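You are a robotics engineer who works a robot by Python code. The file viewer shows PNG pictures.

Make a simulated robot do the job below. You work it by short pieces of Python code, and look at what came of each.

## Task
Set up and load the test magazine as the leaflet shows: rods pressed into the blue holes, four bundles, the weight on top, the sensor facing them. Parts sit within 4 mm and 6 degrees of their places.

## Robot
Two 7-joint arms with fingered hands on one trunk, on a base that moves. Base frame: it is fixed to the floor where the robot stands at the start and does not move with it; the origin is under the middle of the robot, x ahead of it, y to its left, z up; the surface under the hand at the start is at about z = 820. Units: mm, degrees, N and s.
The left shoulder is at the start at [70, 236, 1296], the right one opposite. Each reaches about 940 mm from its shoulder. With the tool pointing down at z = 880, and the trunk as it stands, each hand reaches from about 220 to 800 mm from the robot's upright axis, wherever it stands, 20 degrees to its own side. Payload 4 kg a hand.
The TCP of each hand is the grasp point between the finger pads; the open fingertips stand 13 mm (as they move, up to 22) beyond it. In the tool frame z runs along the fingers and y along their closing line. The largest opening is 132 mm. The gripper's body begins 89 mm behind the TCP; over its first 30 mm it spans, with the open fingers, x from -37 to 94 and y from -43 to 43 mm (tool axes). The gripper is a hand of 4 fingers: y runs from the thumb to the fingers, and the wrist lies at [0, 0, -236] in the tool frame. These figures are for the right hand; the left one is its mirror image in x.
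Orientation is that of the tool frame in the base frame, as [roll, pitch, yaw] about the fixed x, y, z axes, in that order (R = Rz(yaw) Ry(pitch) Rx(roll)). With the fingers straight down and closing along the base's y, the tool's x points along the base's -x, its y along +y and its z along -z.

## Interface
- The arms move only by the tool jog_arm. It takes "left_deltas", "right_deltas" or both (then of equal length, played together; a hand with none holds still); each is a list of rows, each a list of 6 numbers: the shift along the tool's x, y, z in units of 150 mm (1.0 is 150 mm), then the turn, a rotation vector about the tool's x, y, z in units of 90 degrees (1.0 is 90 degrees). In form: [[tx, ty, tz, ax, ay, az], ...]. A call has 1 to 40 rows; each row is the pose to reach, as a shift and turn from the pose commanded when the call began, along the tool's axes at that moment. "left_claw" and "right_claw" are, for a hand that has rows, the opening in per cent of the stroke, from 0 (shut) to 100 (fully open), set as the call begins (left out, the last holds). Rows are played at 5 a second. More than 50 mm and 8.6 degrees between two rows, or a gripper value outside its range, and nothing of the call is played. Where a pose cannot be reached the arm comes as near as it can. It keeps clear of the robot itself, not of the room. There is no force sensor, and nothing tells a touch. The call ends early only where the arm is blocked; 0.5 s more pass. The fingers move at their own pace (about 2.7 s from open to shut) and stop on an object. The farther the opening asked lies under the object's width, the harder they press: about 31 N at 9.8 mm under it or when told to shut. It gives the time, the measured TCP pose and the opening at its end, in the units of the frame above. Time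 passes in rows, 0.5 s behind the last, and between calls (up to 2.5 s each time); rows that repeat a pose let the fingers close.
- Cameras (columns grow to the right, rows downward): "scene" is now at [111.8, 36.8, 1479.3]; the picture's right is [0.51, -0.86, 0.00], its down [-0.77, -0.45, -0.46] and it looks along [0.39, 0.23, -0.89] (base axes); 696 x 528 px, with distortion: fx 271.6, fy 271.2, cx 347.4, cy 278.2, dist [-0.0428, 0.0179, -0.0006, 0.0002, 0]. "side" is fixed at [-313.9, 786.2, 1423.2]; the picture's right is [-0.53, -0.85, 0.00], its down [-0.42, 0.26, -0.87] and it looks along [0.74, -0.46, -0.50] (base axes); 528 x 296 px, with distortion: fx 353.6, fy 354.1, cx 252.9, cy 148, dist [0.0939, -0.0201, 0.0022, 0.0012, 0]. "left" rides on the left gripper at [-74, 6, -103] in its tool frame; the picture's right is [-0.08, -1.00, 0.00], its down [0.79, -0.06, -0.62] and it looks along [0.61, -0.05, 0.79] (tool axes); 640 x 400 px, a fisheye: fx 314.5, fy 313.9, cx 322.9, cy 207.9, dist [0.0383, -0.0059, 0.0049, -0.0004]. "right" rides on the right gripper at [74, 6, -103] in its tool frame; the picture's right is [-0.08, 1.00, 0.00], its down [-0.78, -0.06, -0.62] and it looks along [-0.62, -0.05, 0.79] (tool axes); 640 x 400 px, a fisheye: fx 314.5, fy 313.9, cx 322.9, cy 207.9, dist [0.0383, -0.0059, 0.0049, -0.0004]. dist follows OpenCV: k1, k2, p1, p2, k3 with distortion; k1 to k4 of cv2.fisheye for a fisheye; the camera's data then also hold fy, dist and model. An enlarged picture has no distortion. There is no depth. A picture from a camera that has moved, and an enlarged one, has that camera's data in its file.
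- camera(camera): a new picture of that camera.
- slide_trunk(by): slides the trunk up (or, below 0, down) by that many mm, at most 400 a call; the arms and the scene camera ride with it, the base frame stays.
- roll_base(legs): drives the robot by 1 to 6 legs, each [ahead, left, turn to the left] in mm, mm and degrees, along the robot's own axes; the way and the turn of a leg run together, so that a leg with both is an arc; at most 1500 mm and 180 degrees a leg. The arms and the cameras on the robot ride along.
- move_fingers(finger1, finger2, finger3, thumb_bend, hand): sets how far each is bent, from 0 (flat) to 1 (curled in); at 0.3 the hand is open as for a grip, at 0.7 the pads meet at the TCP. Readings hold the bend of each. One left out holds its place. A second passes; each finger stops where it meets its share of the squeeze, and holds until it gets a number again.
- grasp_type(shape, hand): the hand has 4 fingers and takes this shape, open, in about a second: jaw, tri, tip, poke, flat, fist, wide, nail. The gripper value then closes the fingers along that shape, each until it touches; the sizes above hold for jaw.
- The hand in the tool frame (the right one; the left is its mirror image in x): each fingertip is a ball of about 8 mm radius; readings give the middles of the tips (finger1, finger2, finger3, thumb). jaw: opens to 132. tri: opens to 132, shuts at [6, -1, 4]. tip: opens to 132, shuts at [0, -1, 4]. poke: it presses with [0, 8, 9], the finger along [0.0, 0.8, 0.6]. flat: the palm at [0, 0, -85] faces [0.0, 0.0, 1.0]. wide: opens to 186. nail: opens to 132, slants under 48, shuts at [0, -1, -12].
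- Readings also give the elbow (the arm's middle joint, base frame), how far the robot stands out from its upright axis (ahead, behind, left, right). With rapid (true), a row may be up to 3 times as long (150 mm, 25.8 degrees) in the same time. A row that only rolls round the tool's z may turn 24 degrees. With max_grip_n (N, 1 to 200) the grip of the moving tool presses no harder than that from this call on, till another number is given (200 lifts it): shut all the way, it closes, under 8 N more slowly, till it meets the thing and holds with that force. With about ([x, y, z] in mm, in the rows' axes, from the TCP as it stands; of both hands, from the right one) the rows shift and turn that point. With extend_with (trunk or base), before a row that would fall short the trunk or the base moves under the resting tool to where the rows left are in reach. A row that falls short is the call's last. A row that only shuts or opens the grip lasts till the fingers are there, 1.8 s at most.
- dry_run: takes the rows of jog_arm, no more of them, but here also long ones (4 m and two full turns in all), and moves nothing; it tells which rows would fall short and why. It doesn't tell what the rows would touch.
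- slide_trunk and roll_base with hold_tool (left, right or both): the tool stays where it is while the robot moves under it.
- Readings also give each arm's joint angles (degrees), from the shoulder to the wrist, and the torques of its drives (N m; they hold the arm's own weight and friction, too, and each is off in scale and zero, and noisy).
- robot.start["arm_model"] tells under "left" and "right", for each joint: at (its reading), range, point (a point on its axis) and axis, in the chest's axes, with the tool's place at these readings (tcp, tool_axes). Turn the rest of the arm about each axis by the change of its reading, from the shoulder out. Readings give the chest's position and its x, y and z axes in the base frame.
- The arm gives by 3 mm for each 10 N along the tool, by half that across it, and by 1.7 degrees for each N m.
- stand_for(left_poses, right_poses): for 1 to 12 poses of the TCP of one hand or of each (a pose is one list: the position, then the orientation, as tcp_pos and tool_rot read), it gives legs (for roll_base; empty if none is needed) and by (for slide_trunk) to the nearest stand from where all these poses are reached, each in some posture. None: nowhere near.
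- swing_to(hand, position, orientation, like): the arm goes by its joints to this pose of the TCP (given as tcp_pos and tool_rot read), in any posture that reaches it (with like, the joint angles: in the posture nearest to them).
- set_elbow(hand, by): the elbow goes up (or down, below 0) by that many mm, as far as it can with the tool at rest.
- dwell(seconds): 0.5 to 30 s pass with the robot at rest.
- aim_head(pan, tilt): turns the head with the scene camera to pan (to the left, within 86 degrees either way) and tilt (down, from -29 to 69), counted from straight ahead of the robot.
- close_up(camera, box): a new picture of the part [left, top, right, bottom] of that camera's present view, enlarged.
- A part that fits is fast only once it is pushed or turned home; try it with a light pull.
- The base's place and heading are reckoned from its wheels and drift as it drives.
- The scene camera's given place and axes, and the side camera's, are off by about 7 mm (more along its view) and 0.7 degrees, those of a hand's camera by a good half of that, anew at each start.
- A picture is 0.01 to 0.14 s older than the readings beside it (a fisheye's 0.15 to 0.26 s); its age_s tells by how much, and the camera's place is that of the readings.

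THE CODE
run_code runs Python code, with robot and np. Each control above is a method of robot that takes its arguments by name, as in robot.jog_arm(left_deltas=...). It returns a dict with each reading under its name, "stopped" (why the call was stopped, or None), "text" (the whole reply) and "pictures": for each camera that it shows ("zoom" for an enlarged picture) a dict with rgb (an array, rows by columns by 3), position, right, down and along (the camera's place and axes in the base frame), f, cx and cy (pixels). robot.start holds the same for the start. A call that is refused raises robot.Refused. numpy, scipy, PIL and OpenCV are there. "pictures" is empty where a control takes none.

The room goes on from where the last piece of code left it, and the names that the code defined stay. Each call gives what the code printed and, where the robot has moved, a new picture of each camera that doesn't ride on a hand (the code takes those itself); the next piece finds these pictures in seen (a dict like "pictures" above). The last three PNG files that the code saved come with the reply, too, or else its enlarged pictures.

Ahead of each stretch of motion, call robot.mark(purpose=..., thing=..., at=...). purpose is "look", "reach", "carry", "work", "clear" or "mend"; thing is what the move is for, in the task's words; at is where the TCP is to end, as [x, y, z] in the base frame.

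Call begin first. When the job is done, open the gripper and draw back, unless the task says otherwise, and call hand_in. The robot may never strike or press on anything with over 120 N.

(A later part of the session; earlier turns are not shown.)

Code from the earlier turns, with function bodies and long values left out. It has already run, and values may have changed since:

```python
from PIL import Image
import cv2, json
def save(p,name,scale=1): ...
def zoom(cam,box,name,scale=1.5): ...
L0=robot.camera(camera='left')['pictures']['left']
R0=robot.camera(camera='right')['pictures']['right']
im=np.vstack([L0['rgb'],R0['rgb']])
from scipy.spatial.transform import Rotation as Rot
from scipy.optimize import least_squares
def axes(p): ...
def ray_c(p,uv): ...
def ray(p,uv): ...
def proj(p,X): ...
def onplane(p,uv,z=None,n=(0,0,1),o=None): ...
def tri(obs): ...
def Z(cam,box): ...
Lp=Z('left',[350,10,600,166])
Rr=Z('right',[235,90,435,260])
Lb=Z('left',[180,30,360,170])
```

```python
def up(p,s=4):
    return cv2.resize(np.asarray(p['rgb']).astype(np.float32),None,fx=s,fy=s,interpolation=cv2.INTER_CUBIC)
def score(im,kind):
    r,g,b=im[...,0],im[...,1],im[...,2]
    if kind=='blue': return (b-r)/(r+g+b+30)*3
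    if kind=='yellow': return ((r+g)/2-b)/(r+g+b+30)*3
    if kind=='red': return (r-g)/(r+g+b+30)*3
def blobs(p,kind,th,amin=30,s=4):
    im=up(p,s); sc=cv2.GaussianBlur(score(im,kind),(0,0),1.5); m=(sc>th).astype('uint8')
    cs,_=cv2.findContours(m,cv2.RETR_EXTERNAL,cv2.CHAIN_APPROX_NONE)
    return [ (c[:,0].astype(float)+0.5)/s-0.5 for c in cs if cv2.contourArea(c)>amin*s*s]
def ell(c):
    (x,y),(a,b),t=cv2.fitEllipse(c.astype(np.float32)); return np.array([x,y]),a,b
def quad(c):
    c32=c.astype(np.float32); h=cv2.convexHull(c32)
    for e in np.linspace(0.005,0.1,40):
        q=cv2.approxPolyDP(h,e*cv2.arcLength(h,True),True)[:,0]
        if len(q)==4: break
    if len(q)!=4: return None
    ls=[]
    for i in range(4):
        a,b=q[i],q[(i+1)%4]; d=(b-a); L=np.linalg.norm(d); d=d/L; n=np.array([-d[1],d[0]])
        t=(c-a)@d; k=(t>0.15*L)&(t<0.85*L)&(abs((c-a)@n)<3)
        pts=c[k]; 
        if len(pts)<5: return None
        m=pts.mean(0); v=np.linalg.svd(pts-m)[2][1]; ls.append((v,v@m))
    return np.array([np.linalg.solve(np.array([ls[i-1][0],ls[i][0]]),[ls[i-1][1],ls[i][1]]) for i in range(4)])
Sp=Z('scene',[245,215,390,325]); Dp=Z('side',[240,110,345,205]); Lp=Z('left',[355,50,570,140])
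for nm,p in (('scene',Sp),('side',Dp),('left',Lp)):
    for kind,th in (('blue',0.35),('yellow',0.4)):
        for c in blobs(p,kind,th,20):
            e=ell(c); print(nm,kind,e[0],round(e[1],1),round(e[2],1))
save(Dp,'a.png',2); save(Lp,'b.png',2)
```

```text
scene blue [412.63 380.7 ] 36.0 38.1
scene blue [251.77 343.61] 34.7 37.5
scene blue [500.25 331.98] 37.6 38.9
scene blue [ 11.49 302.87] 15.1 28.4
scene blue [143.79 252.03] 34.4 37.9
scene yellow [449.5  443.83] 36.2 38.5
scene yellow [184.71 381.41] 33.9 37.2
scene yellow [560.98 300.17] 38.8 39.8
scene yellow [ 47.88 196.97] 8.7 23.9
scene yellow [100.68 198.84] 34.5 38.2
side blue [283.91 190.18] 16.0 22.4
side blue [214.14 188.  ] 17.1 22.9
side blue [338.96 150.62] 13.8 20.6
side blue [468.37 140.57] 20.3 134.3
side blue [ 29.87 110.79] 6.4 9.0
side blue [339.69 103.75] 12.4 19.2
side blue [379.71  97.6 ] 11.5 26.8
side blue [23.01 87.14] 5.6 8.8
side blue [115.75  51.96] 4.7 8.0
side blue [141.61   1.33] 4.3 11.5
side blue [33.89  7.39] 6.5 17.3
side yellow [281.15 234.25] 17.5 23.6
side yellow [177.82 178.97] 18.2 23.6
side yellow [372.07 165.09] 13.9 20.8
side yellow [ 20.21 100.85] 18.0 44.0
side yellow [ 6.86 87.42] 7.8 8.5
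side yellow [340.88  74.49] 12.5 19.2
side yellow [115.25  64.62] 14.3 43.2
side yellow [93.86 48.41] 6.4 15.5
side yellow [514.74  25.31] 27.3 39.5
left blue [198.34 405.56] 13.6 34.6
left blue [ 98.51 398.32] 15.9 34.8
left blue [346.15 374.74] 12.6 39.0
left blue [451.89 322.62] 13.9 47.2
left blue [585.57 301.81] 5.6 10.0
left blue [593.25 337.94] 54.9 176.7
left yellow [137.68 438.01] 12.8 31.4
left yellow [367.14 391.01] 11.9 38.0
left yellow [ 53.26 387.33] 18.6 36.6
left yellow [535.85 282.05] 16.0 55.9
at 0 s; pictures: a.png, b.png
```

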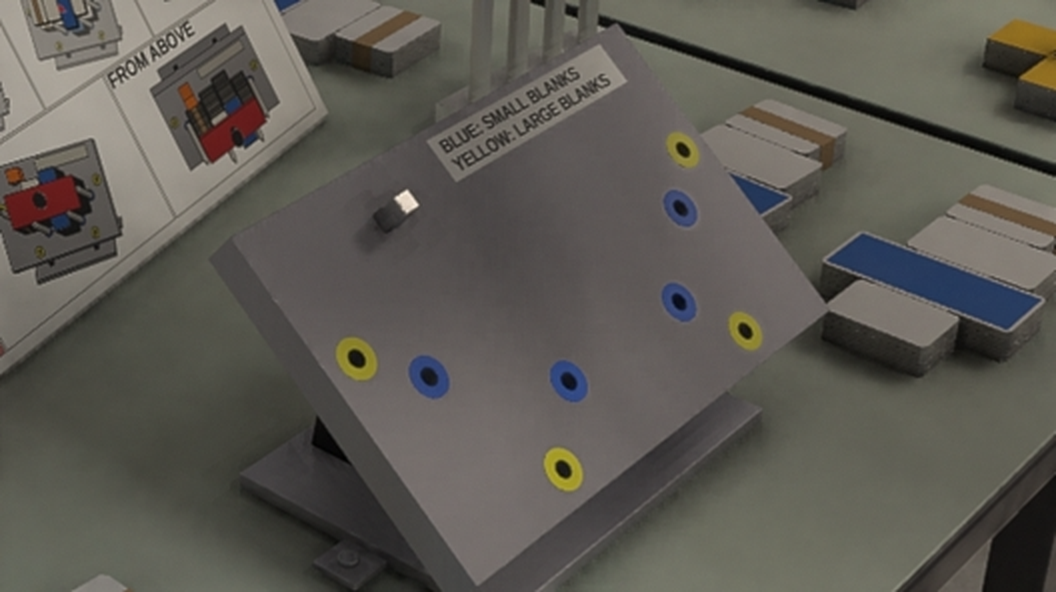

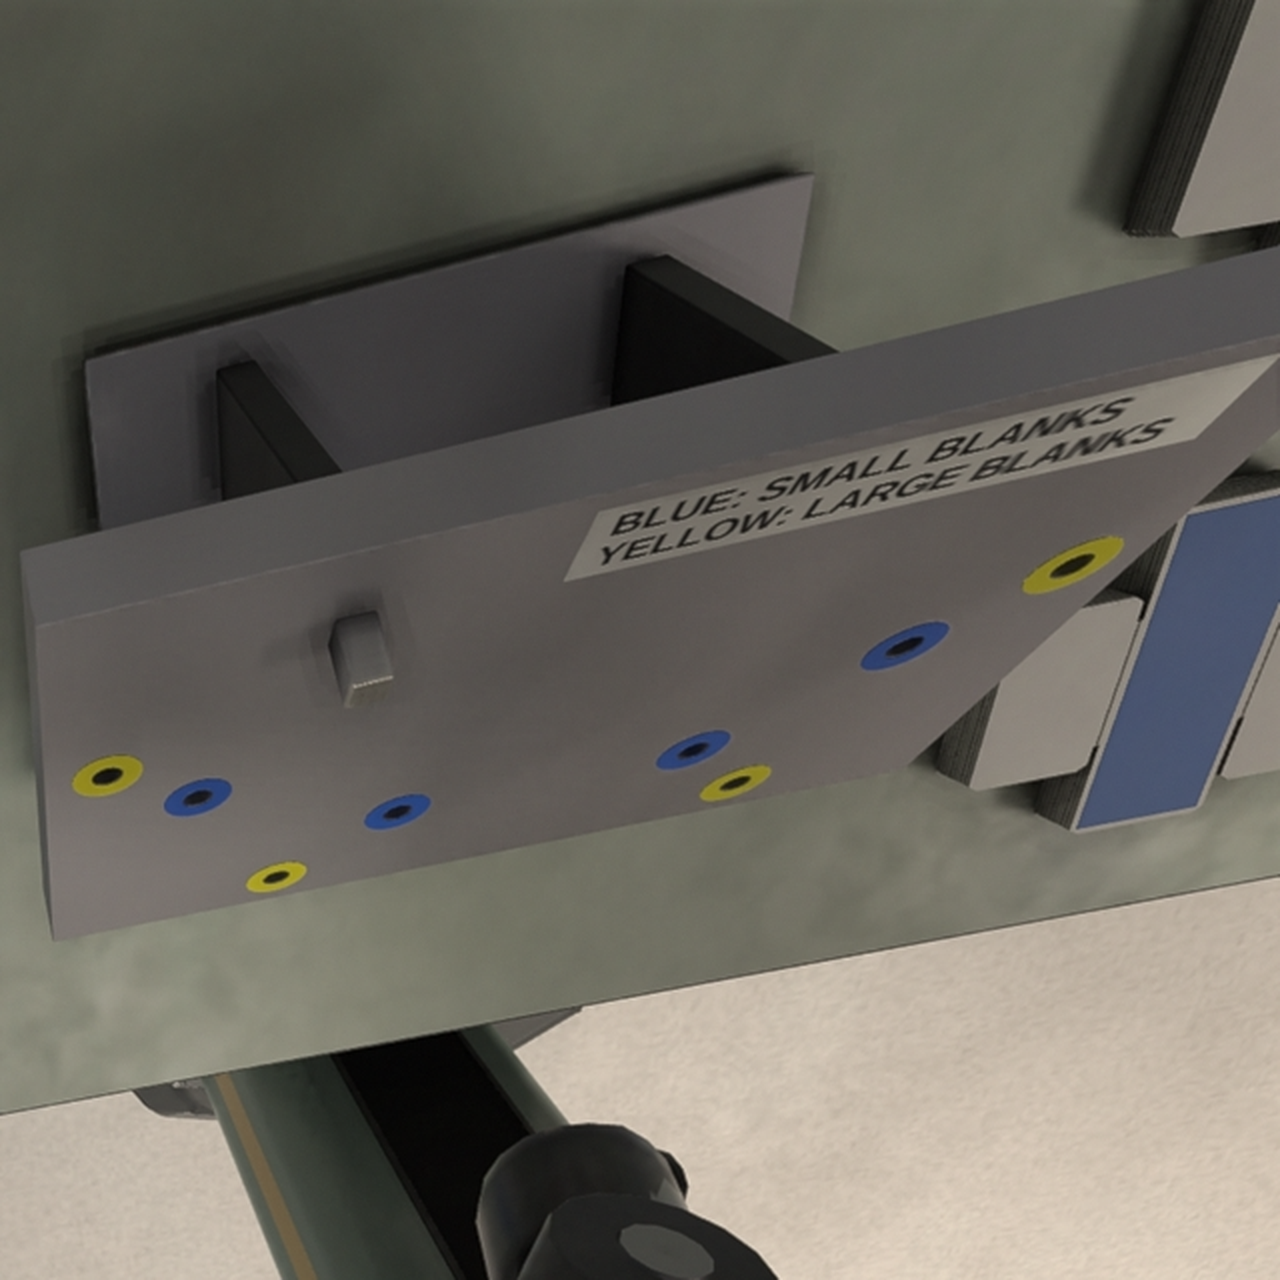

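```python
OBS=[]  # (name, camkey, pic, uv)
def add(name,cam,p,uv): OBS.append((name,cam,p,np.array(uv,float)))
rings={'bL':((143.79,252.03),(214.14,188.),(98.51,398.32)),
'bl':((251.77,343.61),(283.91,190.18),(198.34,405.56)),
'br':((412.63,380.7),(338.96,150.62),(346.15,374.74)),
'bR':((500.25,331.98),(339.69,103.75),(451.89,322.62)),
'yL':((100.68,198.84),(177.82,178.97),(53.26,387.33)),
'yl':((184.71,381.41),(281.15,234.25),(137.68,438.01)),
'yr':((449.5,443.83),(372.07,165.09),(367.14,391.01)),
'yR':((560.98,300.17),(340.88,74.49),(535.85,282.05))}
for k,v in rings.items():
    for cam,p,uv in zip(('scene','side','left'),(Sp,Dp,Lp),v): add(k,cam,p,uv)
    print(k,tri(list(zip((Sp,Dp,Lp),v))))
views={'scene':[Z('scene',[370,255,470,365]),Z('scene',[400,175,485,260])],
'side':[Z('side',[195,195,285,260]),Z('side',[325,130,390,175])],
'left':[Z('left',[250,40,350,160]),Z('left',[535,60,620,140]),Z('left',[540,0,630,55])],
'right':[Z('right',[235,0,385,95]),Z('right',[325,170,415,260])]}
QS=[]
for cam,ps in views.items():
    for p in ps:
        for c in blobs(p,'blue',0.45 if cam!='right' else 0.9,800):
            q=quad(c)
            if q is None: continue
            H,W=p['rgb'].shape[:2]
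            if (c.min(0)<1).any() or c[:,0].max()>W-2 or c[:,1].max()>H-2: print('cut');continue
            X=onplane(p,q,838); QS.append((cam,p,q,X))
            print(cam,X.mean(0),[round(np.linalg.norm(X[i]-X[i-1]),1) for i in range(4)])
save(views['scene'][1],'a.png',2)
Dr=Z('side',[270,85,320,130]); save(Dr,'b.png',2)
save(views['right'][0],'c.png',2)
```

```text
bL (array([290.32, 343.61, 927.83]), [2.11, 5.25, 6.5])
bl (array([282.75, 277.27, 905.99]), [1.95, 6.22, 7.23])
br (array([306.  , 197.7 , 905.99]), [1.82, 7.39, 8.17])
bR (array([341.39, 168.96, 927.78]), [1.64, 7.94, 8.68])
yL (array([299.14, 372.78, 941.94]), [2.25, 4.78, 6.15])
yl (array([253.76, 301.46, 888.16]), [1.96, 5.78, 6.74])
yr (array([292.52, 168.82, 888.29]), [1.84, 7.69, 8.27])
yR (array([364.5 , 149.28, 941.78]), [1.5, 8.32, 9.01])
scene [330.75  10.34 838.  ] [np.float64(99.1), np.float64(37.3), np.float64(99.2), np.float64(37.3)]
scene [476.95  41.39 838.  ] [np.float64(99.2), np.float64(37.2), np.float64(99.2), np.float64(37.4)]
scene [809.35 104.64 838.  ] [np.float64(40.1), np.float64(91.3), np.float64(37.2), np.float64(105.4)]
side [236.91 462.32 838.  ] [np.float64(37.6), np.float64(101.2), np.float64(37.6), np.float64(101.2)]
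side [338.41 -16.89 838.  ] [np.float64(101.0), np.float64(37.6), np.float64(101.2), np.float64(37.9)]
side [445.13  -8.47 838.  ] [np.float64(47.2), np.float64(64.4), np.float64(25.7), np.float64(26.6)]
left [225.58 474.77 838.  ] [np.float64(98.4), np.float64(37.0), np.float64(98.4), np.float64(37.1)]
cut
left [476.57  48.22 838.  ] [np.float64(35.6), np.float64(94.5), np.float64(39.2), np.float64(75.3)]
right [475.62  39.17 838.  ] [np.float64(37.4), np.float64(99.1), np.float64(37.2), np.float64(99.1)]
right [806.48 100.4  838.  ] [np.float64(37.1), np.float64(98.9), np.float64(37.0), np.float64(99.0)]
at 0 s; pictures: a.png, b.png, c.png
```

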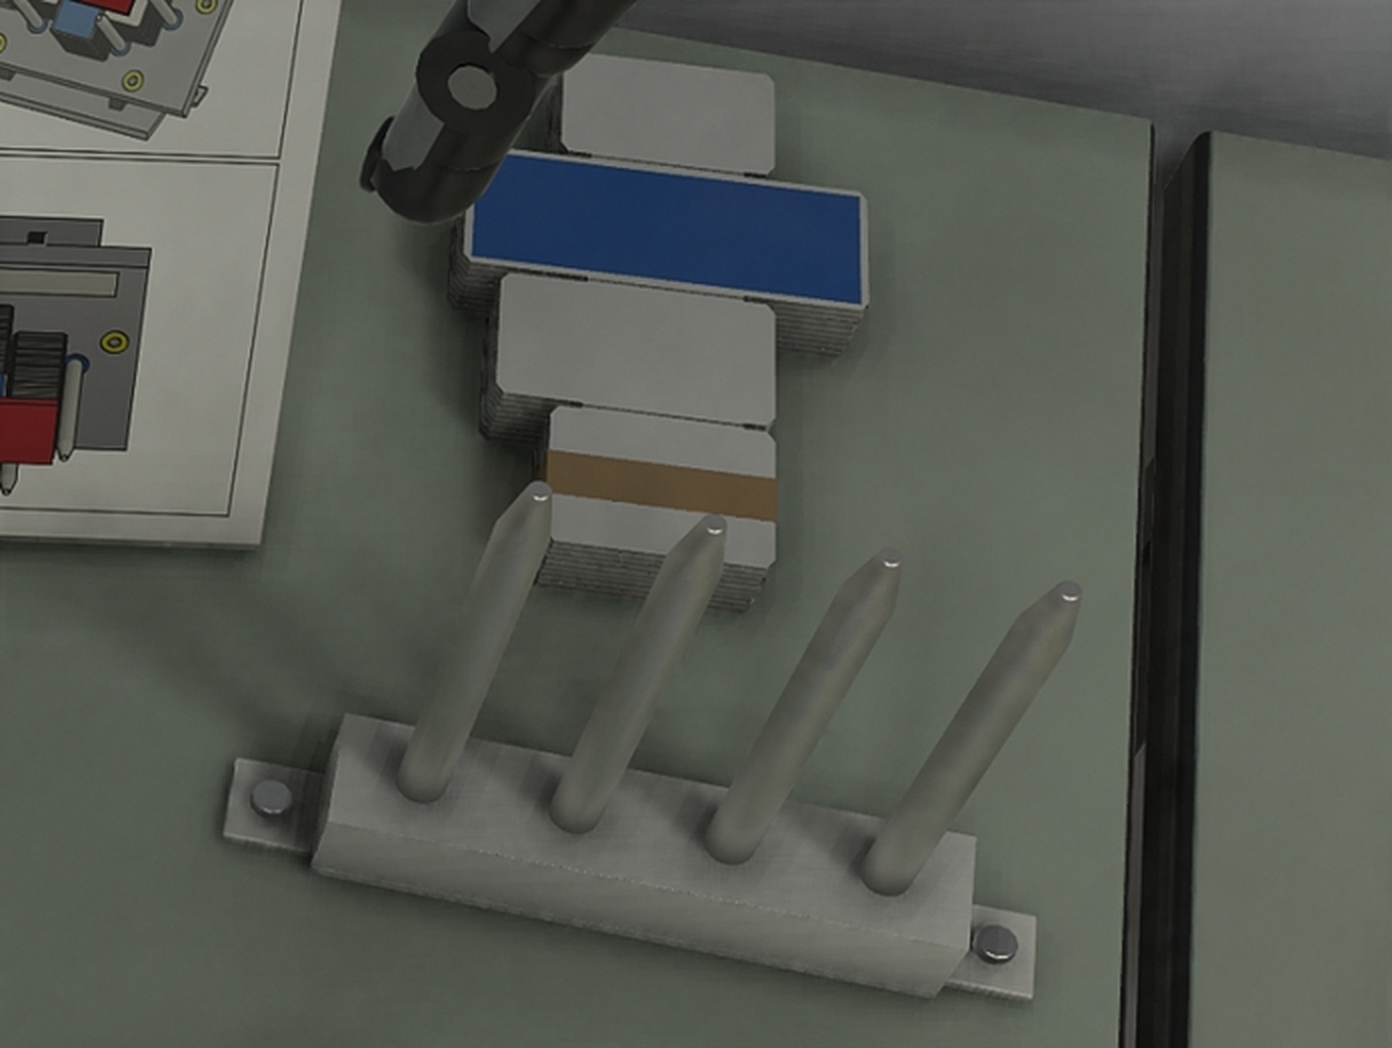

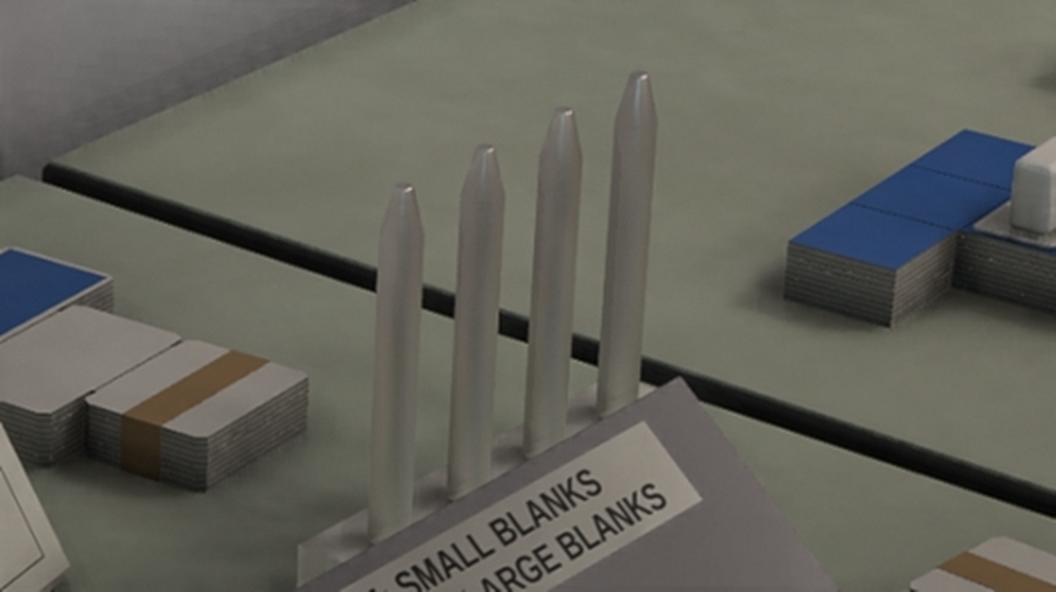

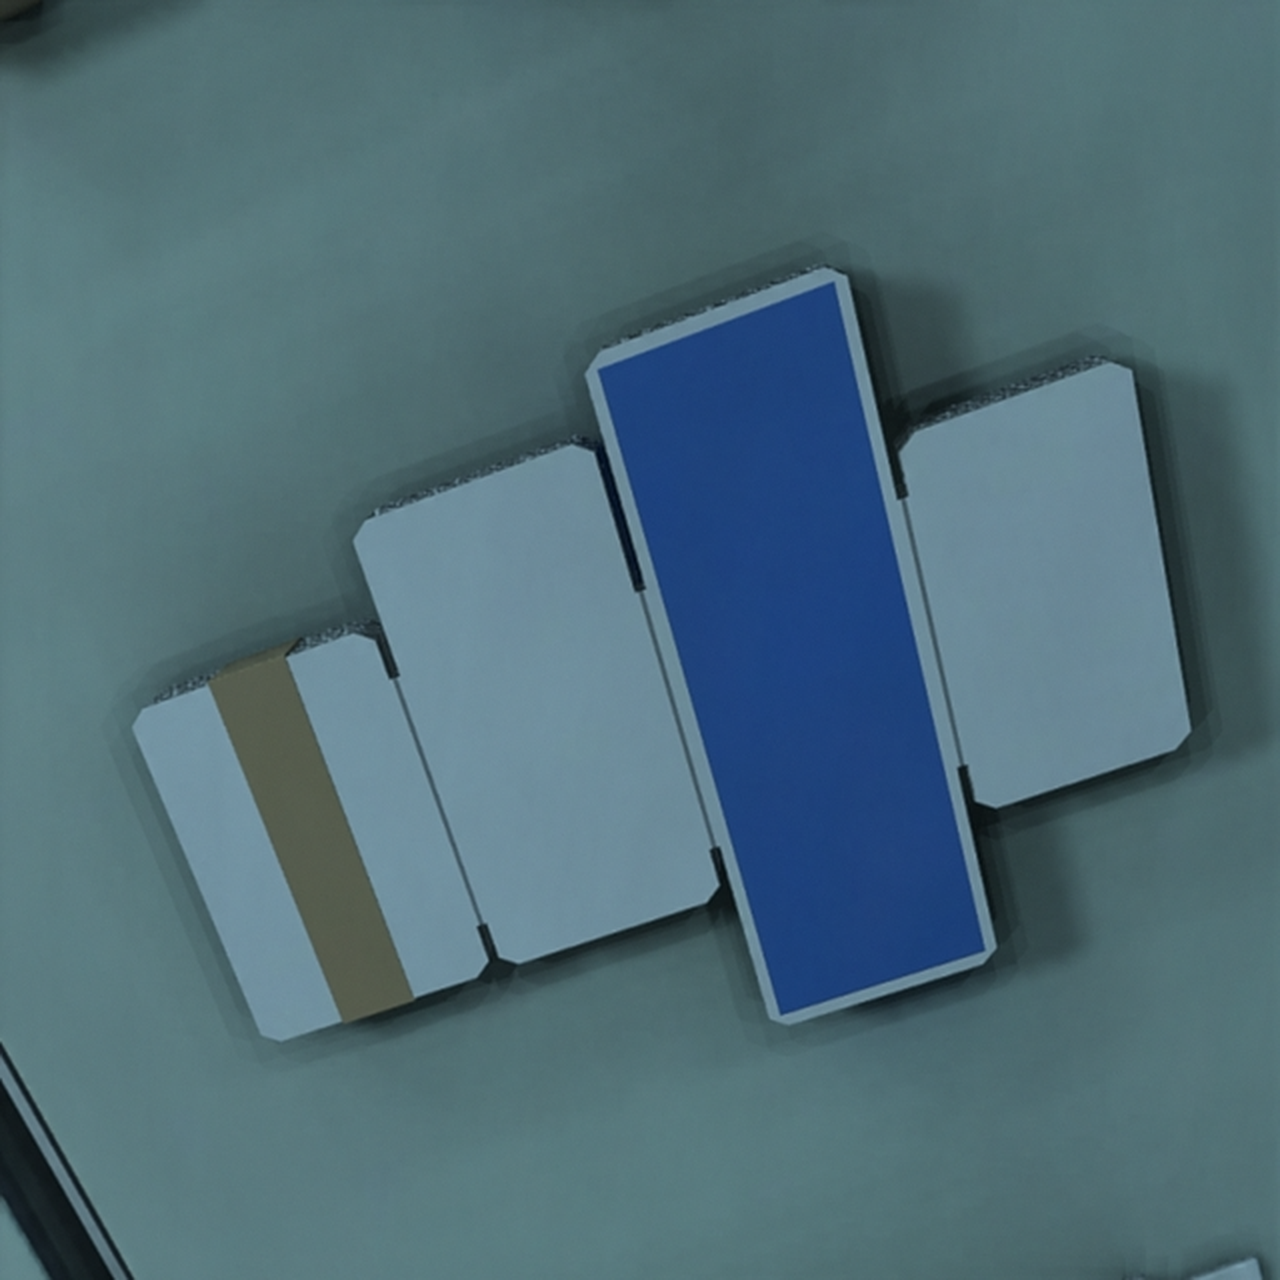

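```python
cent={'A':(331,10),'B':(476,40),'C':(807,101),'D':(228,472)}
refq={}
def addquads(QS):
    for cam,p,q,X in QS:
        L=sorted(np.linalg.norm(X[i]-X[i-1]) for i in range(4))
        if not(abs(L[0]-37.3)<1.2 and abs(L[1]-37.3)<1.2 and abs(L[2]-99)<3 and abs(L[3]-99)<3): continue
        nm=min(cent,key=lambda k:np.linalg.norm(X.mean(0)[:2]-cent[k]))
        Y=X-X.mean(0)
        if nm not in refq: refq[nm]=Y
        for i in range(4):
            j=np.argmin(np.linalg.norm(refq[nm]-Y[i],axis=1)); add(f'{nm}{j}',cam,p,q[i])
addquads(QS)
def px(u,v,s=2): return ((u+0.5)/s-0.5,(v+0.5)/s-0.5)
Sr=views['scene'][1]
for i,(a,b,c) in enumerate(zip([(541,490),(715,524),(891,557),(1070,591)],[(403,186),(484,148),(563,110),(639,74)],[(883,637),(712,690),(548,742),(390,793)])):
    add(f'tip{i}','scene',Sr,px(*a)); add(f'tip{i}','side',Dr,px(*b)); add(f'tip{i}','right',Rr,px(*c))
add('scr0','scene',Sr,px(271,797)); add('scr0','right',Rr,px(941,343))
add('scr1','scene',Sr,px(997,942)); add('scr1','right',Rr,px(310,559))
j=np.argmin(np.linalg.norm(refq['C'][:,None]-refq['C'][None],axis=2)[0])
for uv in [(861,194),(861,303),(472,254)]:
    X=onplane(Sr,px(*uv),838)[0]-np.array([809,103,838]); j=np.argmin(np.linalg.norm(refq['C']-X,axis=1)); add(f'C{j}','scene',Sr,px(*uv))
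CAM={c:np.zeros(6) for c in ('scene','side','left','right')}
def corr(p,cam,d=None):
    d=CAM[cam] if d is None else d
    A=axes(p); U,_,Vt=np.linalg.svd(A); A=U@Vt
    A2=Rot.from_rotvec(np.radians(d[3:])).as_matrix().T@A
    q=dict(p); q['position']=np.array(p['position'])+d[:3]@A; q['right'],q['down'],q['along']=A2; return q
def BA(OBS,verbose=True):
    names=sorted({o[0] for o in OBS}); names=[n for n in names if sum(o[0]==n for o in OBS)>=2]
    ob=[o for o in OBS if o[0] in names]; cams=list(CAM)
    X0=np.array([tri([(corr(o[2],o[1]),o[3]) for o in ob if o[0]==n])[0] for n in names])
    rc=[ray_c(o[2],o[3])[0] for o in ob]; As=[]
    for o in ob:
        U,_,Vt=np.linalg.svd(axes(o[2])); As.append(U@Vt)
    ix=[names.index(o[0]) for o in ob]; ic=[cams.index(o[1]) for o in ob]
    rc=np.array(rc);As=np.array(As);P0=np.array([o[2]['position'] for o in ob])
    sig={'scene':[4,4,7,.45,.45,.45],'side':[4,4,7,.45,.45,.45],'left':[2.2,2.2,4,.25,.25,.25],'right':[2.2,2.2,4,.25,.25,.25]}
    S=np.array([sig[c] for c in cams])
    def f(x,full=False):
        C=x[:24].reshape(4,6); X=x[24:].reshape(-1,3)
        Rm=Rot.from_rotvec(np.radians(C[:,3:])).as_matrix()
        c=np.einsum('nij,nj->ni',As,X[ix]-P0)-C[ic,:3]
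        c=np.einsum('nji,nj->ni',Rm[ic],c); dist=np.linalg.norm(c,axis=1)
        e=(c/dist[:,None]-rc)*dist[:,None]
        if full: return np.linalg.norm(e,axis=1)
        r=[e.ravel()/0.25,(C/S).ravel()]
        zz=np.array([X[i,2] for i,n in enumerate(names) if n[0] in 'ABCD' and len(n)==2]); r.append((zz-zz.mean())/0.3)
        zz=np.array([X[i,2] for i,n in enumerate(names) if n.startswith('tip')]); r.append((zz-zz.mean())/0.3)
        for a,b in (('bL','bR'),('bl','br'),('yL','yR'),('yl','yr')): r.append([(X[names.index(a),2]-X[names.index(b),2])/0.2])
        return np.concatenate(r)
    x0=np.r_[np.array([CAM[c] for c in cams]).ravel(),X0.ravel()]
    s=least_squares(f,x0,loss='soft_l1',f_scale=3)
    for i,c in enumerate(cams): CAM[c]=s.x[6*i:6*i+6]
    PT=dict(zip(names,s.x[24:].reshape(-1,3))); e=f(s.x,True)
    if verbose:
        print(CAM); print('rms',np.sqrt((e**2).mean()),'worst',[(ob[i][0],ob[i][1],round(e[i],2)) for i in np.argsort(-e)[:6]])
    return PT
PT=BA(OBS)
for k,v in PT.items(): print(k,v)
```

```text
{'scene': array([-1.49, -0.32, -2.1 , -0.2 ,  0.02,  0.09]), 'side': array([ 0.74,  4.19,  3.55, -0.44, -0.54,  0.04]), 'left': array([ 0.77, -0.45, -4.91,  0.22, -0.14,  0.23]), 'right': array([ 0.27, -0.43, -1.86, -0.02,  0.27, -0.1 ])}
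rms 0.11377854342059235 worst [('A0', 'scene', np.float64(0.31)), ('A0', 'side', np.float64(0.3)), ('C1', 'scene', np.float64(0.29)), ('C1', 'right', np.float64(0.28)), ('A1', 'side', np.float64(0.22)), ('A2', 'side', np.float64(0.21))]
A0 [370.33  41.66 836.94]
A1 [381.12   6.01 836.6 ]
A2 [285.89 -21.91 836.68]
A3 [275.23  13.92 836.96]
B0 [519.25  70.04 836.74]
B1 [527.44  33.55 836.75]
B2 [430.3   11.73 836.83]
B3 [422.09  48.36 836.82]
C1 [843.11  64.07 836.83]
C2 [807.73  50.8  836.77]
C3 [772.28 143.94 836.76]
D0 [222.02 422.8  836.83]
D1 [200.21 519.51 836.87]
D2 [236.51 527.68 836.77]
D3 [258.3  430.88 836.73]
bL [291.49 346.82 918.86]
bR [344.09 170.23 918.88]
bl [284.1  279.77 896.96]
br [308.03 199.33 896.96]
scr0 [599.81 118.85 822.45]
scr1 [646.17 -46.06 826.15]
tip0 [608.73  88.06 943.8 ]
tip1 [618.93  53.6  943.64]
tip2 [629.14  19.11 943.76]
tip3 [639.59 -15.54 943.72]
yL [300.32 376.34 932.97]
yR [367.63 150.32 933.  ]
yl [254.57 304.32 879.11]
yr [294.45 170.23 879.12]
at 0 s; pictures: none, as the robot has not moved
```

```python
def plateframe(PT):
    P=np.array([PT[k] for k in rings]); m=P.mean(0); n=np.linalg.svd(P-m)[2][2]; n*=np.sign(n[2])
    u=(PT['yR']-PT['yL'])+(PT['yr']-PT['yl']); u-=n*(u@n); u/=np.linalg.norm(u); v=np.cross(n,u)
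    o=(PT['bl']+PT['br'])/2
    return o,np.array([u,v,n]).T
PO,PR=plateframe(PT); print(PO,PR.T,'tilt',np.degrees(np.arccos(PR[2,2])),'yaw',np.degrees(np.arctan2(PR[1,0],PR[0,0])))
def toP(X): return (np.array(X)-PO)@PR
def frP(x): return PO+np.array(x,float)@PR.T
for k in rings: print(k,toP(PT[k]))
S=corr(Sp,'scene')
for nm,uv in dict(TL=(148,99),TR=(1064,288),BR=(944,845),hole1=(231,429),hole2=(259,429),ring1=(215,429),ring2=(275,429)).items():
    print(nm,toP(onplane(S,px(*uv,1.7),n=PR[:,2],o=PO)))
# bundle outline
Rb=corr(views['right'][0],'right')
Bq=np.array([PT[f'B{i}'] for i in range(4)]); bo=Bq.mean(0)
ex=(Bq[1]-Bq[0])+(Bq[2]-Bq[3]); ex/=np.linalg.norm(ex); ex=-ex  # from brown to small end
ey=np.cross([0,0,1],ex)
for uv in [(133,727),(143,708),(350,633),(372,638),(353,541),(364,520),(573,444),(595,450),(585,374),(598,352),(828,267),(848,276),(900,453),(912,432),(1111,362),(1133,370),(1191,731),(1178,748),(996,808),(996,947),(984,963),(789,1024),(771,1018),(707,903),(519,963),(479,977),(281,1041),(263,1035),(208,683),(288,657)]:
    X=onplane(Rb,px(*uv),bo[2])[0]-bo; print(uv,round(X@ex,1),round(X@ey,1))
Sw=Z('scene',[210,170,275,230]); save(Sw,'a.png',1.5)
Dw=Z('side',[112,178,176,228]); save(Dw,'b.png',2)
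Ds=Z('side',[175,238,225,272]); save(Ds,'c.png',2)
```

```text
[296.07 239.55 896.96] [[ 0.29 -0.96  0.  ]
 [ 0.74  0.22  0.64]
 [-0.61 -0.18  0.77]] tilt 39.893683307450296 yaw -73.42301498566785
bL [-104.12   34.17   -0.01]
bl [-41.96   0.01  -0.  ]
br [41.96 -0.01  0.  ]
bR [80.14 34.19 -0.03]
yL [-129.89   56.17   -0.01]
yl [-73.92 -27.78  -0.03]
yr [ 65.98 -27.81  -0.01]
yR [105.94  56.2   -0.02]
TL [[-145.23  123.71    0.  ]]
TR [[123.04 124.     0.  ]]
BR [[122.86 -42.32  -0.  ]]
hole1 [[-108.3    33.23   -0.  ]]
hole2 [[-99.75  35.1    0.  ]]
ring1 [[-113.2    32.16    0.  ]]
ring2 [[-94.89  36.17  -0.  ]]
(133, 727) -110.0 26.0
(143, 708) -107.1 28.1
(350, 633) -69.6 28.2
(372, 638) -66.4 26.4
(353, 541) -64.1 40.0
(364, 520) -61.3 42.1
(573, 444) -25.8 42.0
(595, 450) -22.8 40.2
(585, 374) -21.0 50.0
(598, 352) -18.1 52.0
(828, 267) 18.7 51.9
(848, 276) 21.3 49.9
(900, 453) 23.2 25.9
(912, 432) 25.7 28.0
(1111, 362) 57.3 27.8
(1133, 370) 60.4 25.9
(1191, 731) 60.2 -26.2
(1178, 748) 57.6 -28.1
(996, 808) 26.1 -28.2
(996, 947) 21.0 -50.1
(984, 963) 18.3 -52.1
(789, 1024) -17.9 -52.1
(771, 1018) -20.7 -50.1
(707, 903) -26.0 -28.3
(519, 963) -61.1 -28.1
(479, 977) -68.7 -28.2
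(281, 1041) -107.2 -28.1
(263, 1035) -109.9 -26.2
(208, 683) -95.1 28.3
(288, 657) -80.8 27.9
at 0 s; pictures: a.png, b.png, c.png
```

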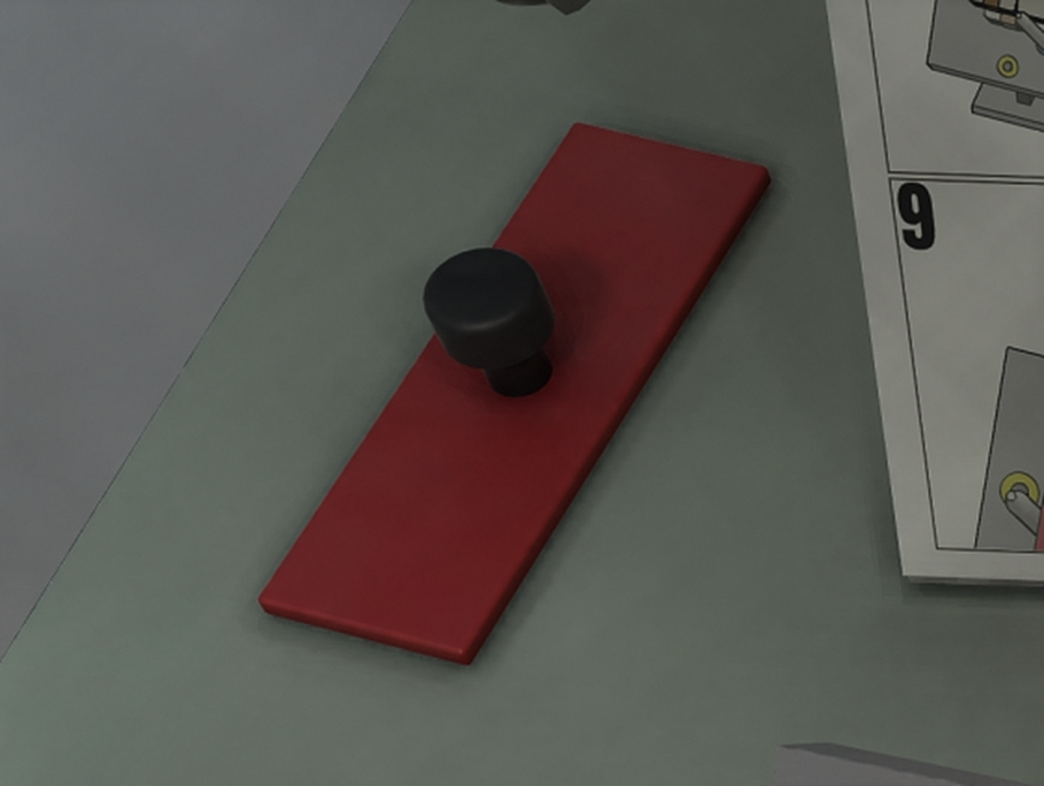

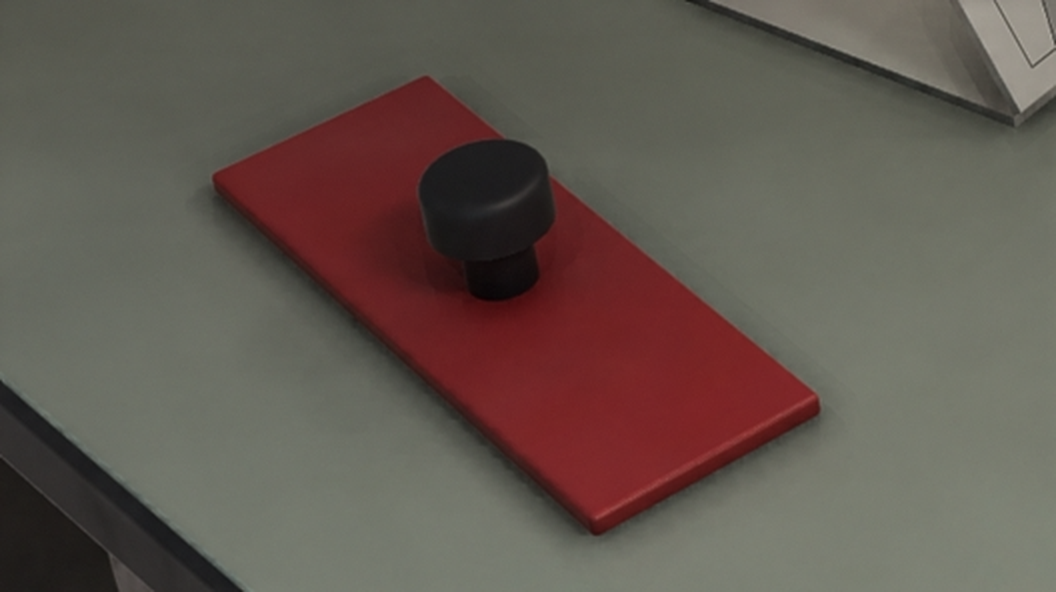

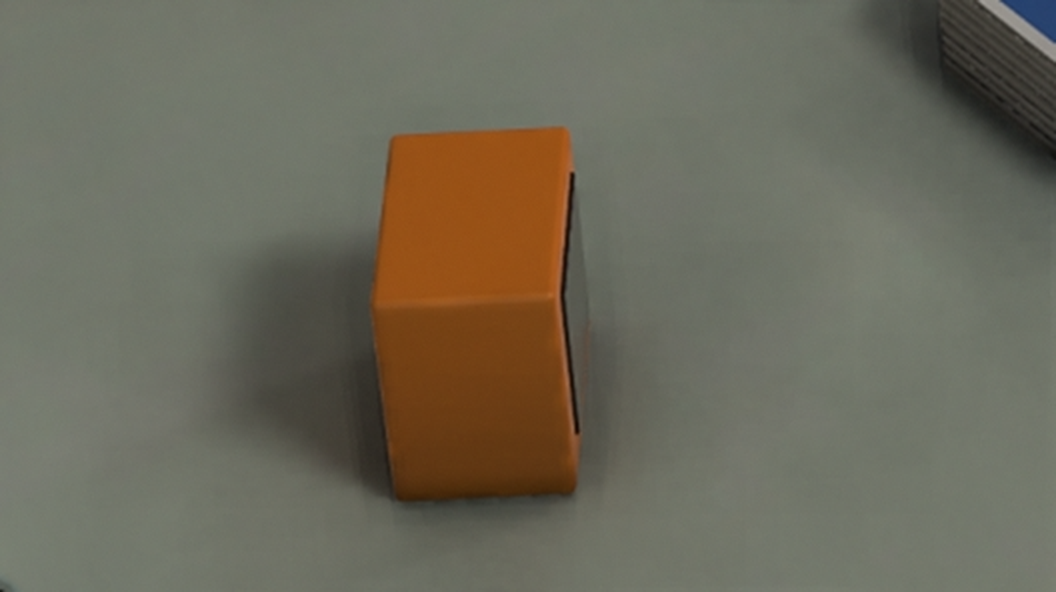

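```python
Dsc=corr(Ds,'side'); Lbc=corr(Lb,'left'); Swc=corr(Sw,'scene'); Dwc=corr(Dw,'side')
# sensor top corners
for a in [(391,137),(569,128),(558,298),(372,303)]:
    best=min([(max(tri([(Dsc,px(*a)),(Lbc,px(*b))])[1]),b) for b in [(310,843),(396,885),(356,974),(273,930)]])
    print('sens',a,best,tri([(Dsc,px(*a)),(Lbc,px(*best[1]))]))
print('sens bottom',onplane(Dsc,[px(395,500),px(577,492)],819),onplane(Lbc,[px(350,791),px(430,833)],819))
for a,b in zip([(576,123),(770,170),(469,655),(259,599)],[(213,177),(428,75),(819,398),(596,520)]):
    print('weight',tri([(Swc,px(*a,1.5)),(Dwc,px(*b))]))
print('knob top',tri([(Swc,px(483,288,1.5)),(Dwc,px(483,174))]),'stem base',tri([(Swc,px(520,372,1.5)),(Dwc,px(503,277))]))
print(onplane(Dwc,[px(418,190),px(550,160)],855))
Spg=Z('scene',[278,234,300,254]); save(Spg,'a.png',1.2)
Dpg=Z('side',[262,132,286,152]); save(Dpg,'b.png',1.5)
Lpg=Z('left',[415,65,450,95]); save(Lpg,'c.png',1.2)
Src=corr(Sr,'scene');Rrc=corr(Rr,'right')
for a,b in zip([(346,715),(325,822),(968,950),(976,837)],[(920,445),(886,331),(323,521),(372,628)]):
    print('rack',tri([(Src,px(*a)),(Rrc,px(*b))]))
```

```text
sens (391, 137) (0.19, (310, 843)) (array([230.47, 606.57, 852.26]), [0.19, 0.19])
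sens (569, 128) (0.16, (396, 885)) (array([221.03, 587.6 , 851.74]), [0.16, 0.16])
sens (558, 298) (0.29, (396, 885)) (array([213.04, 593.77, 833.33]), [0.29, 0.29])
sens (372, 303) (0.06, (273, 930)) (array([207.47, 619.05, 851.77]), [0.06, 0.06])
sens bottom [[207.07 619.55 819.  ]
 [196.56 600.31 819.  ]] [[230.61 606.16 819.  ]
 [221.11 587.6  819.  ]]
weight (array([549.6 , 693.08, 822.31]), [0.18, 0.18])
weight (array([562.77, 639.26, 822.12]), [0.28, 0.28])
weight (array([400.85, 600.87, 821.68]), [0.03, 0.03])
weight (array([387.2 , 654.23, 823.12]), [0.41, 0.41])
knob top (array([475.48, 646.81, 852.2 ]), [0.02, 0.02]) stem base (array([474.74, 647.18, 824.18]), [0.02, 0.02])
[[473.45 661.21 855.  ]
 [468.81 633.49 855.  ]]
rack (array([619.14, 111.79, 838.16]), [0.33, 0.33])
rack (array([590.35, 103.23, 835.11]), [0.08, 0.08])
rack (array([626.77, -38.43, 842.95]), [0.47, 0.47])
rack (array([660.24, -30.29, 840.11]), [0.0, 0.0])
at 0 s; pictures: a.png, b.png, c.png
```

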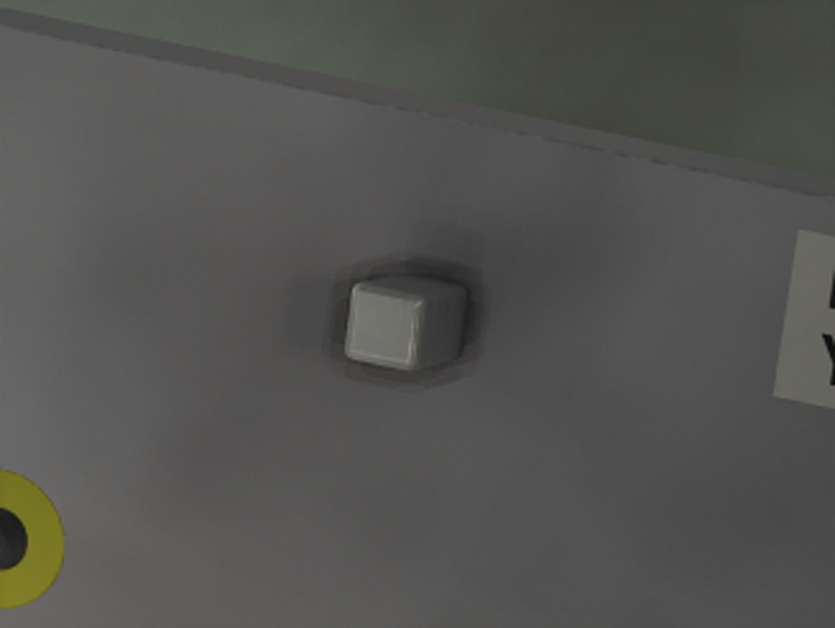

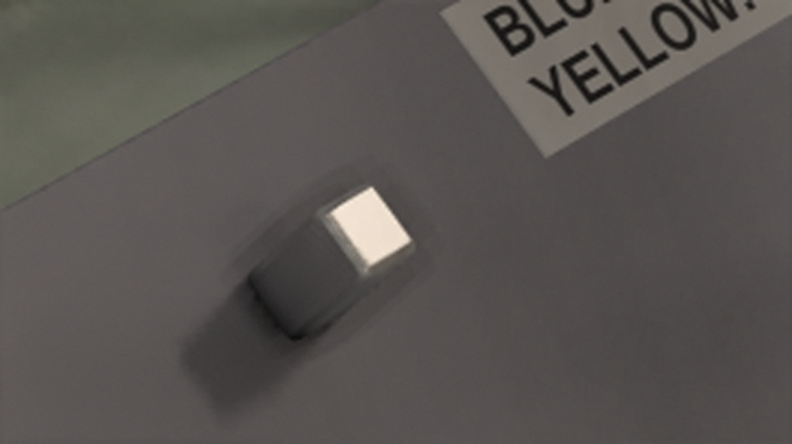

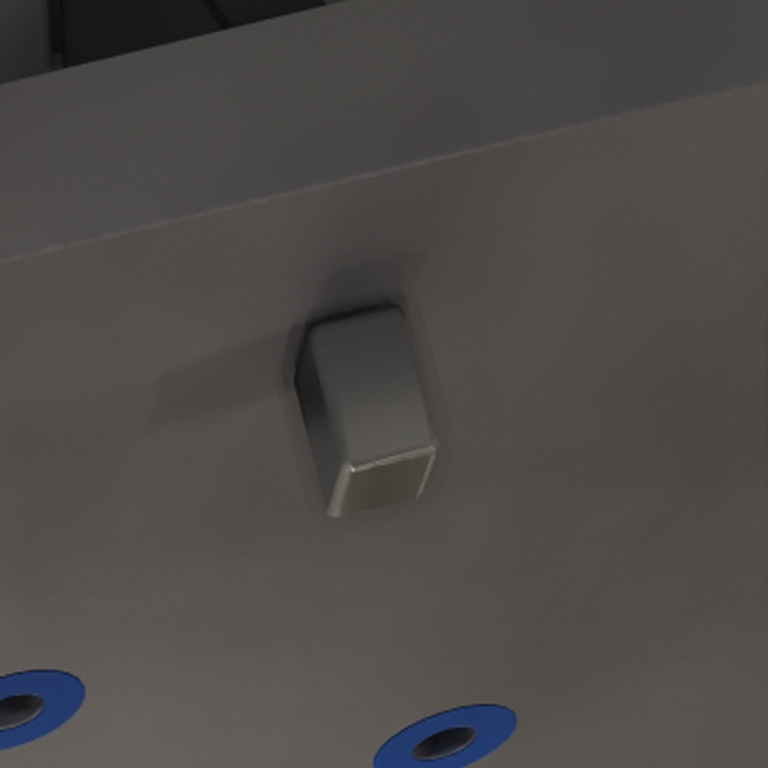

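```python
a,b,c=corr(Spg,'scene'),corr(Dpg,'side'),corr(Lpg,'left')
X,e=tri([(a,px(385,325,1.2)),(b,px(370,227,1.5)),(c,px(384,483,1.2))]); print('peg top',toP(X),e)
print(toP(onplane(a,[px(352,281,1.2),px(426,294,1.2),px(416,371,1.2),px(344,359,1.2)],n=PR[:,2],o=X)))
print(toP(onplane(c,[px(310,323,1.2),px(402,303,1.2),px(294,380,1.2)],n=PR[:,2],o=PO)))
S0=corr(robot.start['pictures']['scene'],'scene');D0=corr(robot.start['pictures']['side'],'side')
for nm,a,b in [('TL',(258,100),(131,90)),('BL',(272,213),(186,186)),('BR',(408,218),(261,127))]:
    print(nm,tri([(S0,a),(D0,b)]))
TL=tri([(S0,(258,100)),(D0,(131,90))])[0];BL=tri([(S0,(272,213)),(D0,(186,186))])[0];BR=tri([(S0,(408,218)),(D0,(261,127))])[0]
print('TR',TL+BR-BL)
print('table',onplane(S0,[(484,186),(473,396),(262,146)],819),onplane(D0,[(64,182),(413,149)],819))
zoom('scene',[326,114,344,128],'a.png',1.2)
zoom('scene',[276,183,310,214],'b.png',1.2)
zoom('scene',[312,184,352,216],'c.png',1.5)
```

```text
peg top [-73.69  98.02  17.66] [0.45, 0.34, 0.2]
[[-78.67 103.13  17.66]
 [-68.75 103.47  17.66]
 [-68.68  93.49  17.66]
 [-78.36  93.06  17.66]]
[[-78.33 101.88   0.  ]
 [-68.84 101.71   0.  ]
 [-78.32  92.36  -0.  ]]
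TL (array([ 607.53,  595.18, 1080.99]), [0.81, 0.81])
BL (array([474.25, 524.45, 825.35]), [0.21, 0.21])
BR (array([666.47, 151.5 , 828.51]), [0.75, 0.75])
TR [ 799.74  222.23 1084.15]
table [[ 932.17   -9.62  819.  ]
 [ 286.09 -189.12  819.  ]
 [ 711.94  759.19  819.  ]] [[ 687.58  804.71  819.  ]
 [ 280.9  -192.1   819.  ]]
at 0 s; pictures: a.png, b.png, c.png
```

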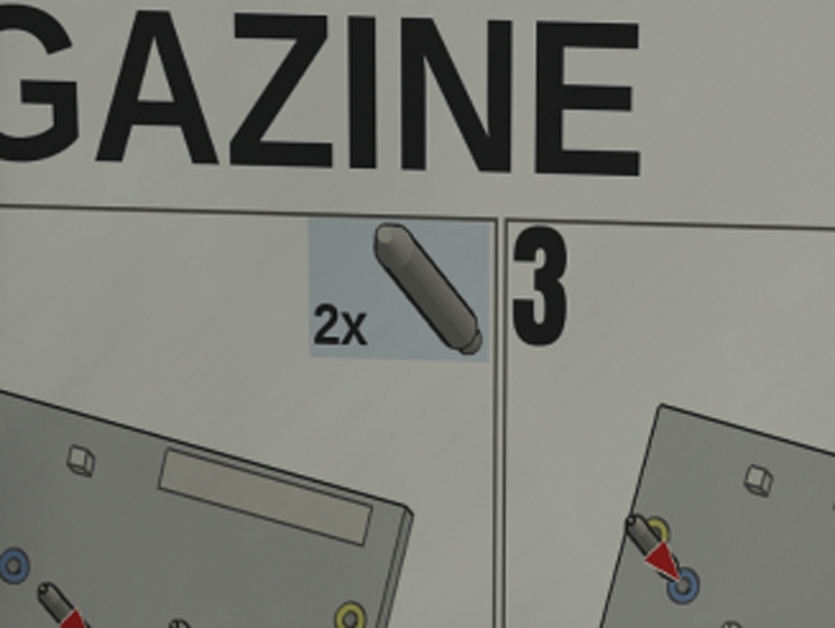

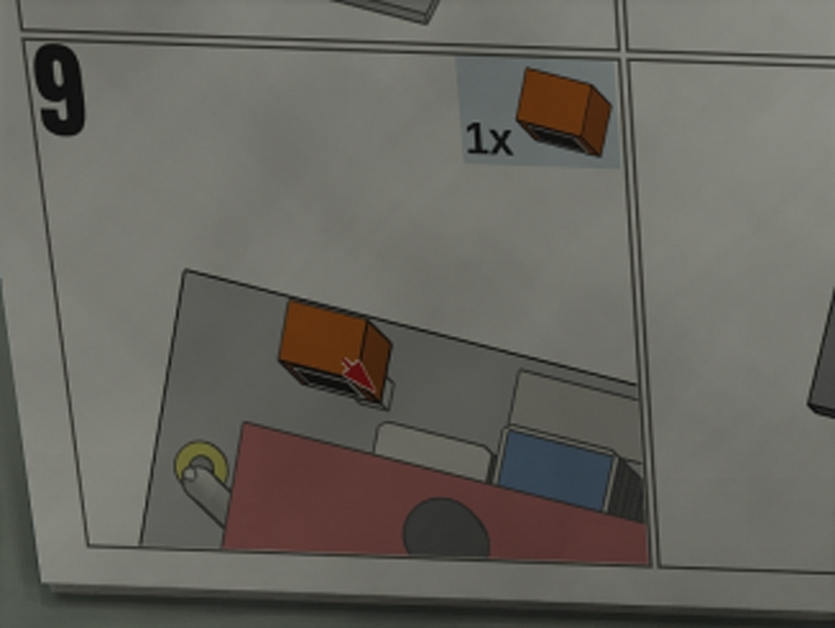

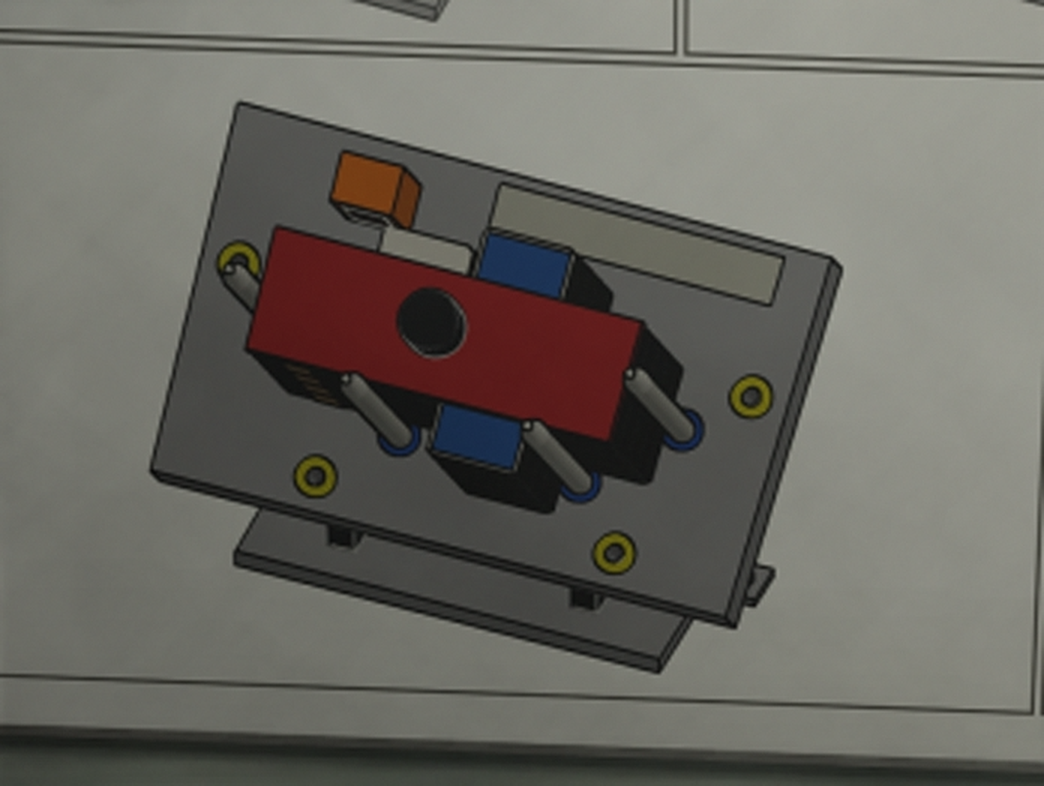

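```python
AM=robot.start['arm_model']
def fk(hand,q,pts=False):
    m=AM[hand]; R=np.eye(3); t=np.zeros(3); P=[];Ax=[]
    for i in range(7):
        a=np.array(m['axis'][i]); a=a/np.linalg.norm(a); p=np.array(m['point'][i])
        P.append(R@p+t); Ax.append(R@a)
        Ri=Rot.from_rotvec(a*np.radians(q[i]-m['at'][i])).as_matrix()
        t=R@(p-Ri@p)+t; R=R@Ri
    T=np.array(m['tool_axes']).T
    X=R@np.array(m['tcp'])+t
    return (X,R@T,np.array(P),np.array(Ax)) if pts else (X,R@T)
def rpy(R): return Rot.from_matrix(R).as_euler('xyz',degrees=True)
def Rm(e): return Rot.from_euler('xyz',e,degrees=True).as_matrix()
def frame(y,z):
    z=np.array(z,float);z/=np.linalg.norm(z);y=np.array(y,float);y=y-z*(y@z);y/=np.linalg.norm(y); return np.array([np.cross(y,z),y,z]).T
def pose(X,R): return [float(v) for v in np.r_[X,rpy(R)]]
U,V,N=PR.T; ta=np.cross([0,0,1],U); ta/=np.linalg.norm(ta); tb=-U; DOWN=np.array([0,0,-1.])
def ab(X): return np.array([X[0]*ta[0]+X[1]*ta[1],X[0]*tb[0]+X[1]*tb[1]])
def bframe(k):
    Q=np.array([PT[f'{k}{i}'] for i in range(4) if f'{k}{i}' in PT])
    d=np.linalg.norm(Q[:,None]-Q[None],axis=2); i,j=np.unravel_index(d.argmax(),d.shape); o=(Q[i]+Q[j])/2
    e=[Q[i]-Q[j] for i in range(len(Q)) for j in range(i) if abs(d[i,j]-100)<3]
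    hint={'A':-ta,'B':-ta,'C':tb,'D':-tb}[k]
    ey=sum(x*np.sign(x@hint) for x in e); ey[2]=0; ey/=np.linalg.norm(ey); return o,ey
BF={k:bframe(k) for k in 'ABCD'}
for k in BF: print(k,BF[k],ab(BF[k][0]),np.degrees(np.arctan2(BF[k][1]@tb,BF[k][1]@ta)))
for s in (1,-1):
    rp=[pose(PT[f'tip{i}']+[0,0,dz],frame(s*ta,DOWN)) for i in (0,3) for dz in (-45,20)]
    hp=[pose(PT[k]+N*dn,frame(s*V,-N)) for k in ('bL','bR','bl') for dn in (55,130)]
    r=robot.stand_for(right_poses=rp+hp); print(s,r['text'])
    r=robot.stand_for(right_poses=hp); print(s,r['text'])
bp=[pose(frP([13,34,dn]),frame(V,-N)) for dn in (18,140)]
for k in 'ABC':
    r=robot.stand_for(right_poses=bp+[pose(BF[k][0],frame(BF[k][1],DOWN))]); print(k,r['text'])
r=robot.stand_for(left_poses=bp+[pose(BF['D'][0],frame(BF['D'][1],DOWN))]); print('D',r['text'])
```

```text
A (array([328.17,   9.97, 836.78]), array([-0.96, -0.28,  0.  ])) [317.38 -84.08] 179.72224888088053
B (array([474.76,  40.95, 836.79]), array([-0.98, -0.22,  0.  ])) [466.72 -96.2 ] 176.04273535590252
C (array([807.7 , 104.01, 836.79]), array([-0.36,  0.93,  0.  ])) [ 803.8  -130.75] 94.2578260983108
D (array([229.25, 475.19, 836.8 ]), array([ 0.22, -0.98,  0.  ])) [355.3  390.04] -93.88075017262672
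1 legs: [[-75.0, -75.0, 0.0], [0.0, 0.0, 30.0]]
by: 100.0
1 legs: [[-150.0, 75.0, 0.0]]
by: 0.0
-1 legs: [[-75.0, -75.0, 0.0], [0.0, 0.0, 60.0]]
by: 100.0
-1 legs: [[-150.0, 150.0, 0.0]]
by: 0.0
A legs: [[-150.0, 0.0, 0.0]]
by: 0.0
B legs: [[-75.0, 75.0, 0.0], [0.0, 0.0, 15.0]]
by: 100.0
C legs: None
by: None
D legs: [[-150.0, 75.0, 0.0]]
by: 100.0
at 0 s; pictures: scene, side
```

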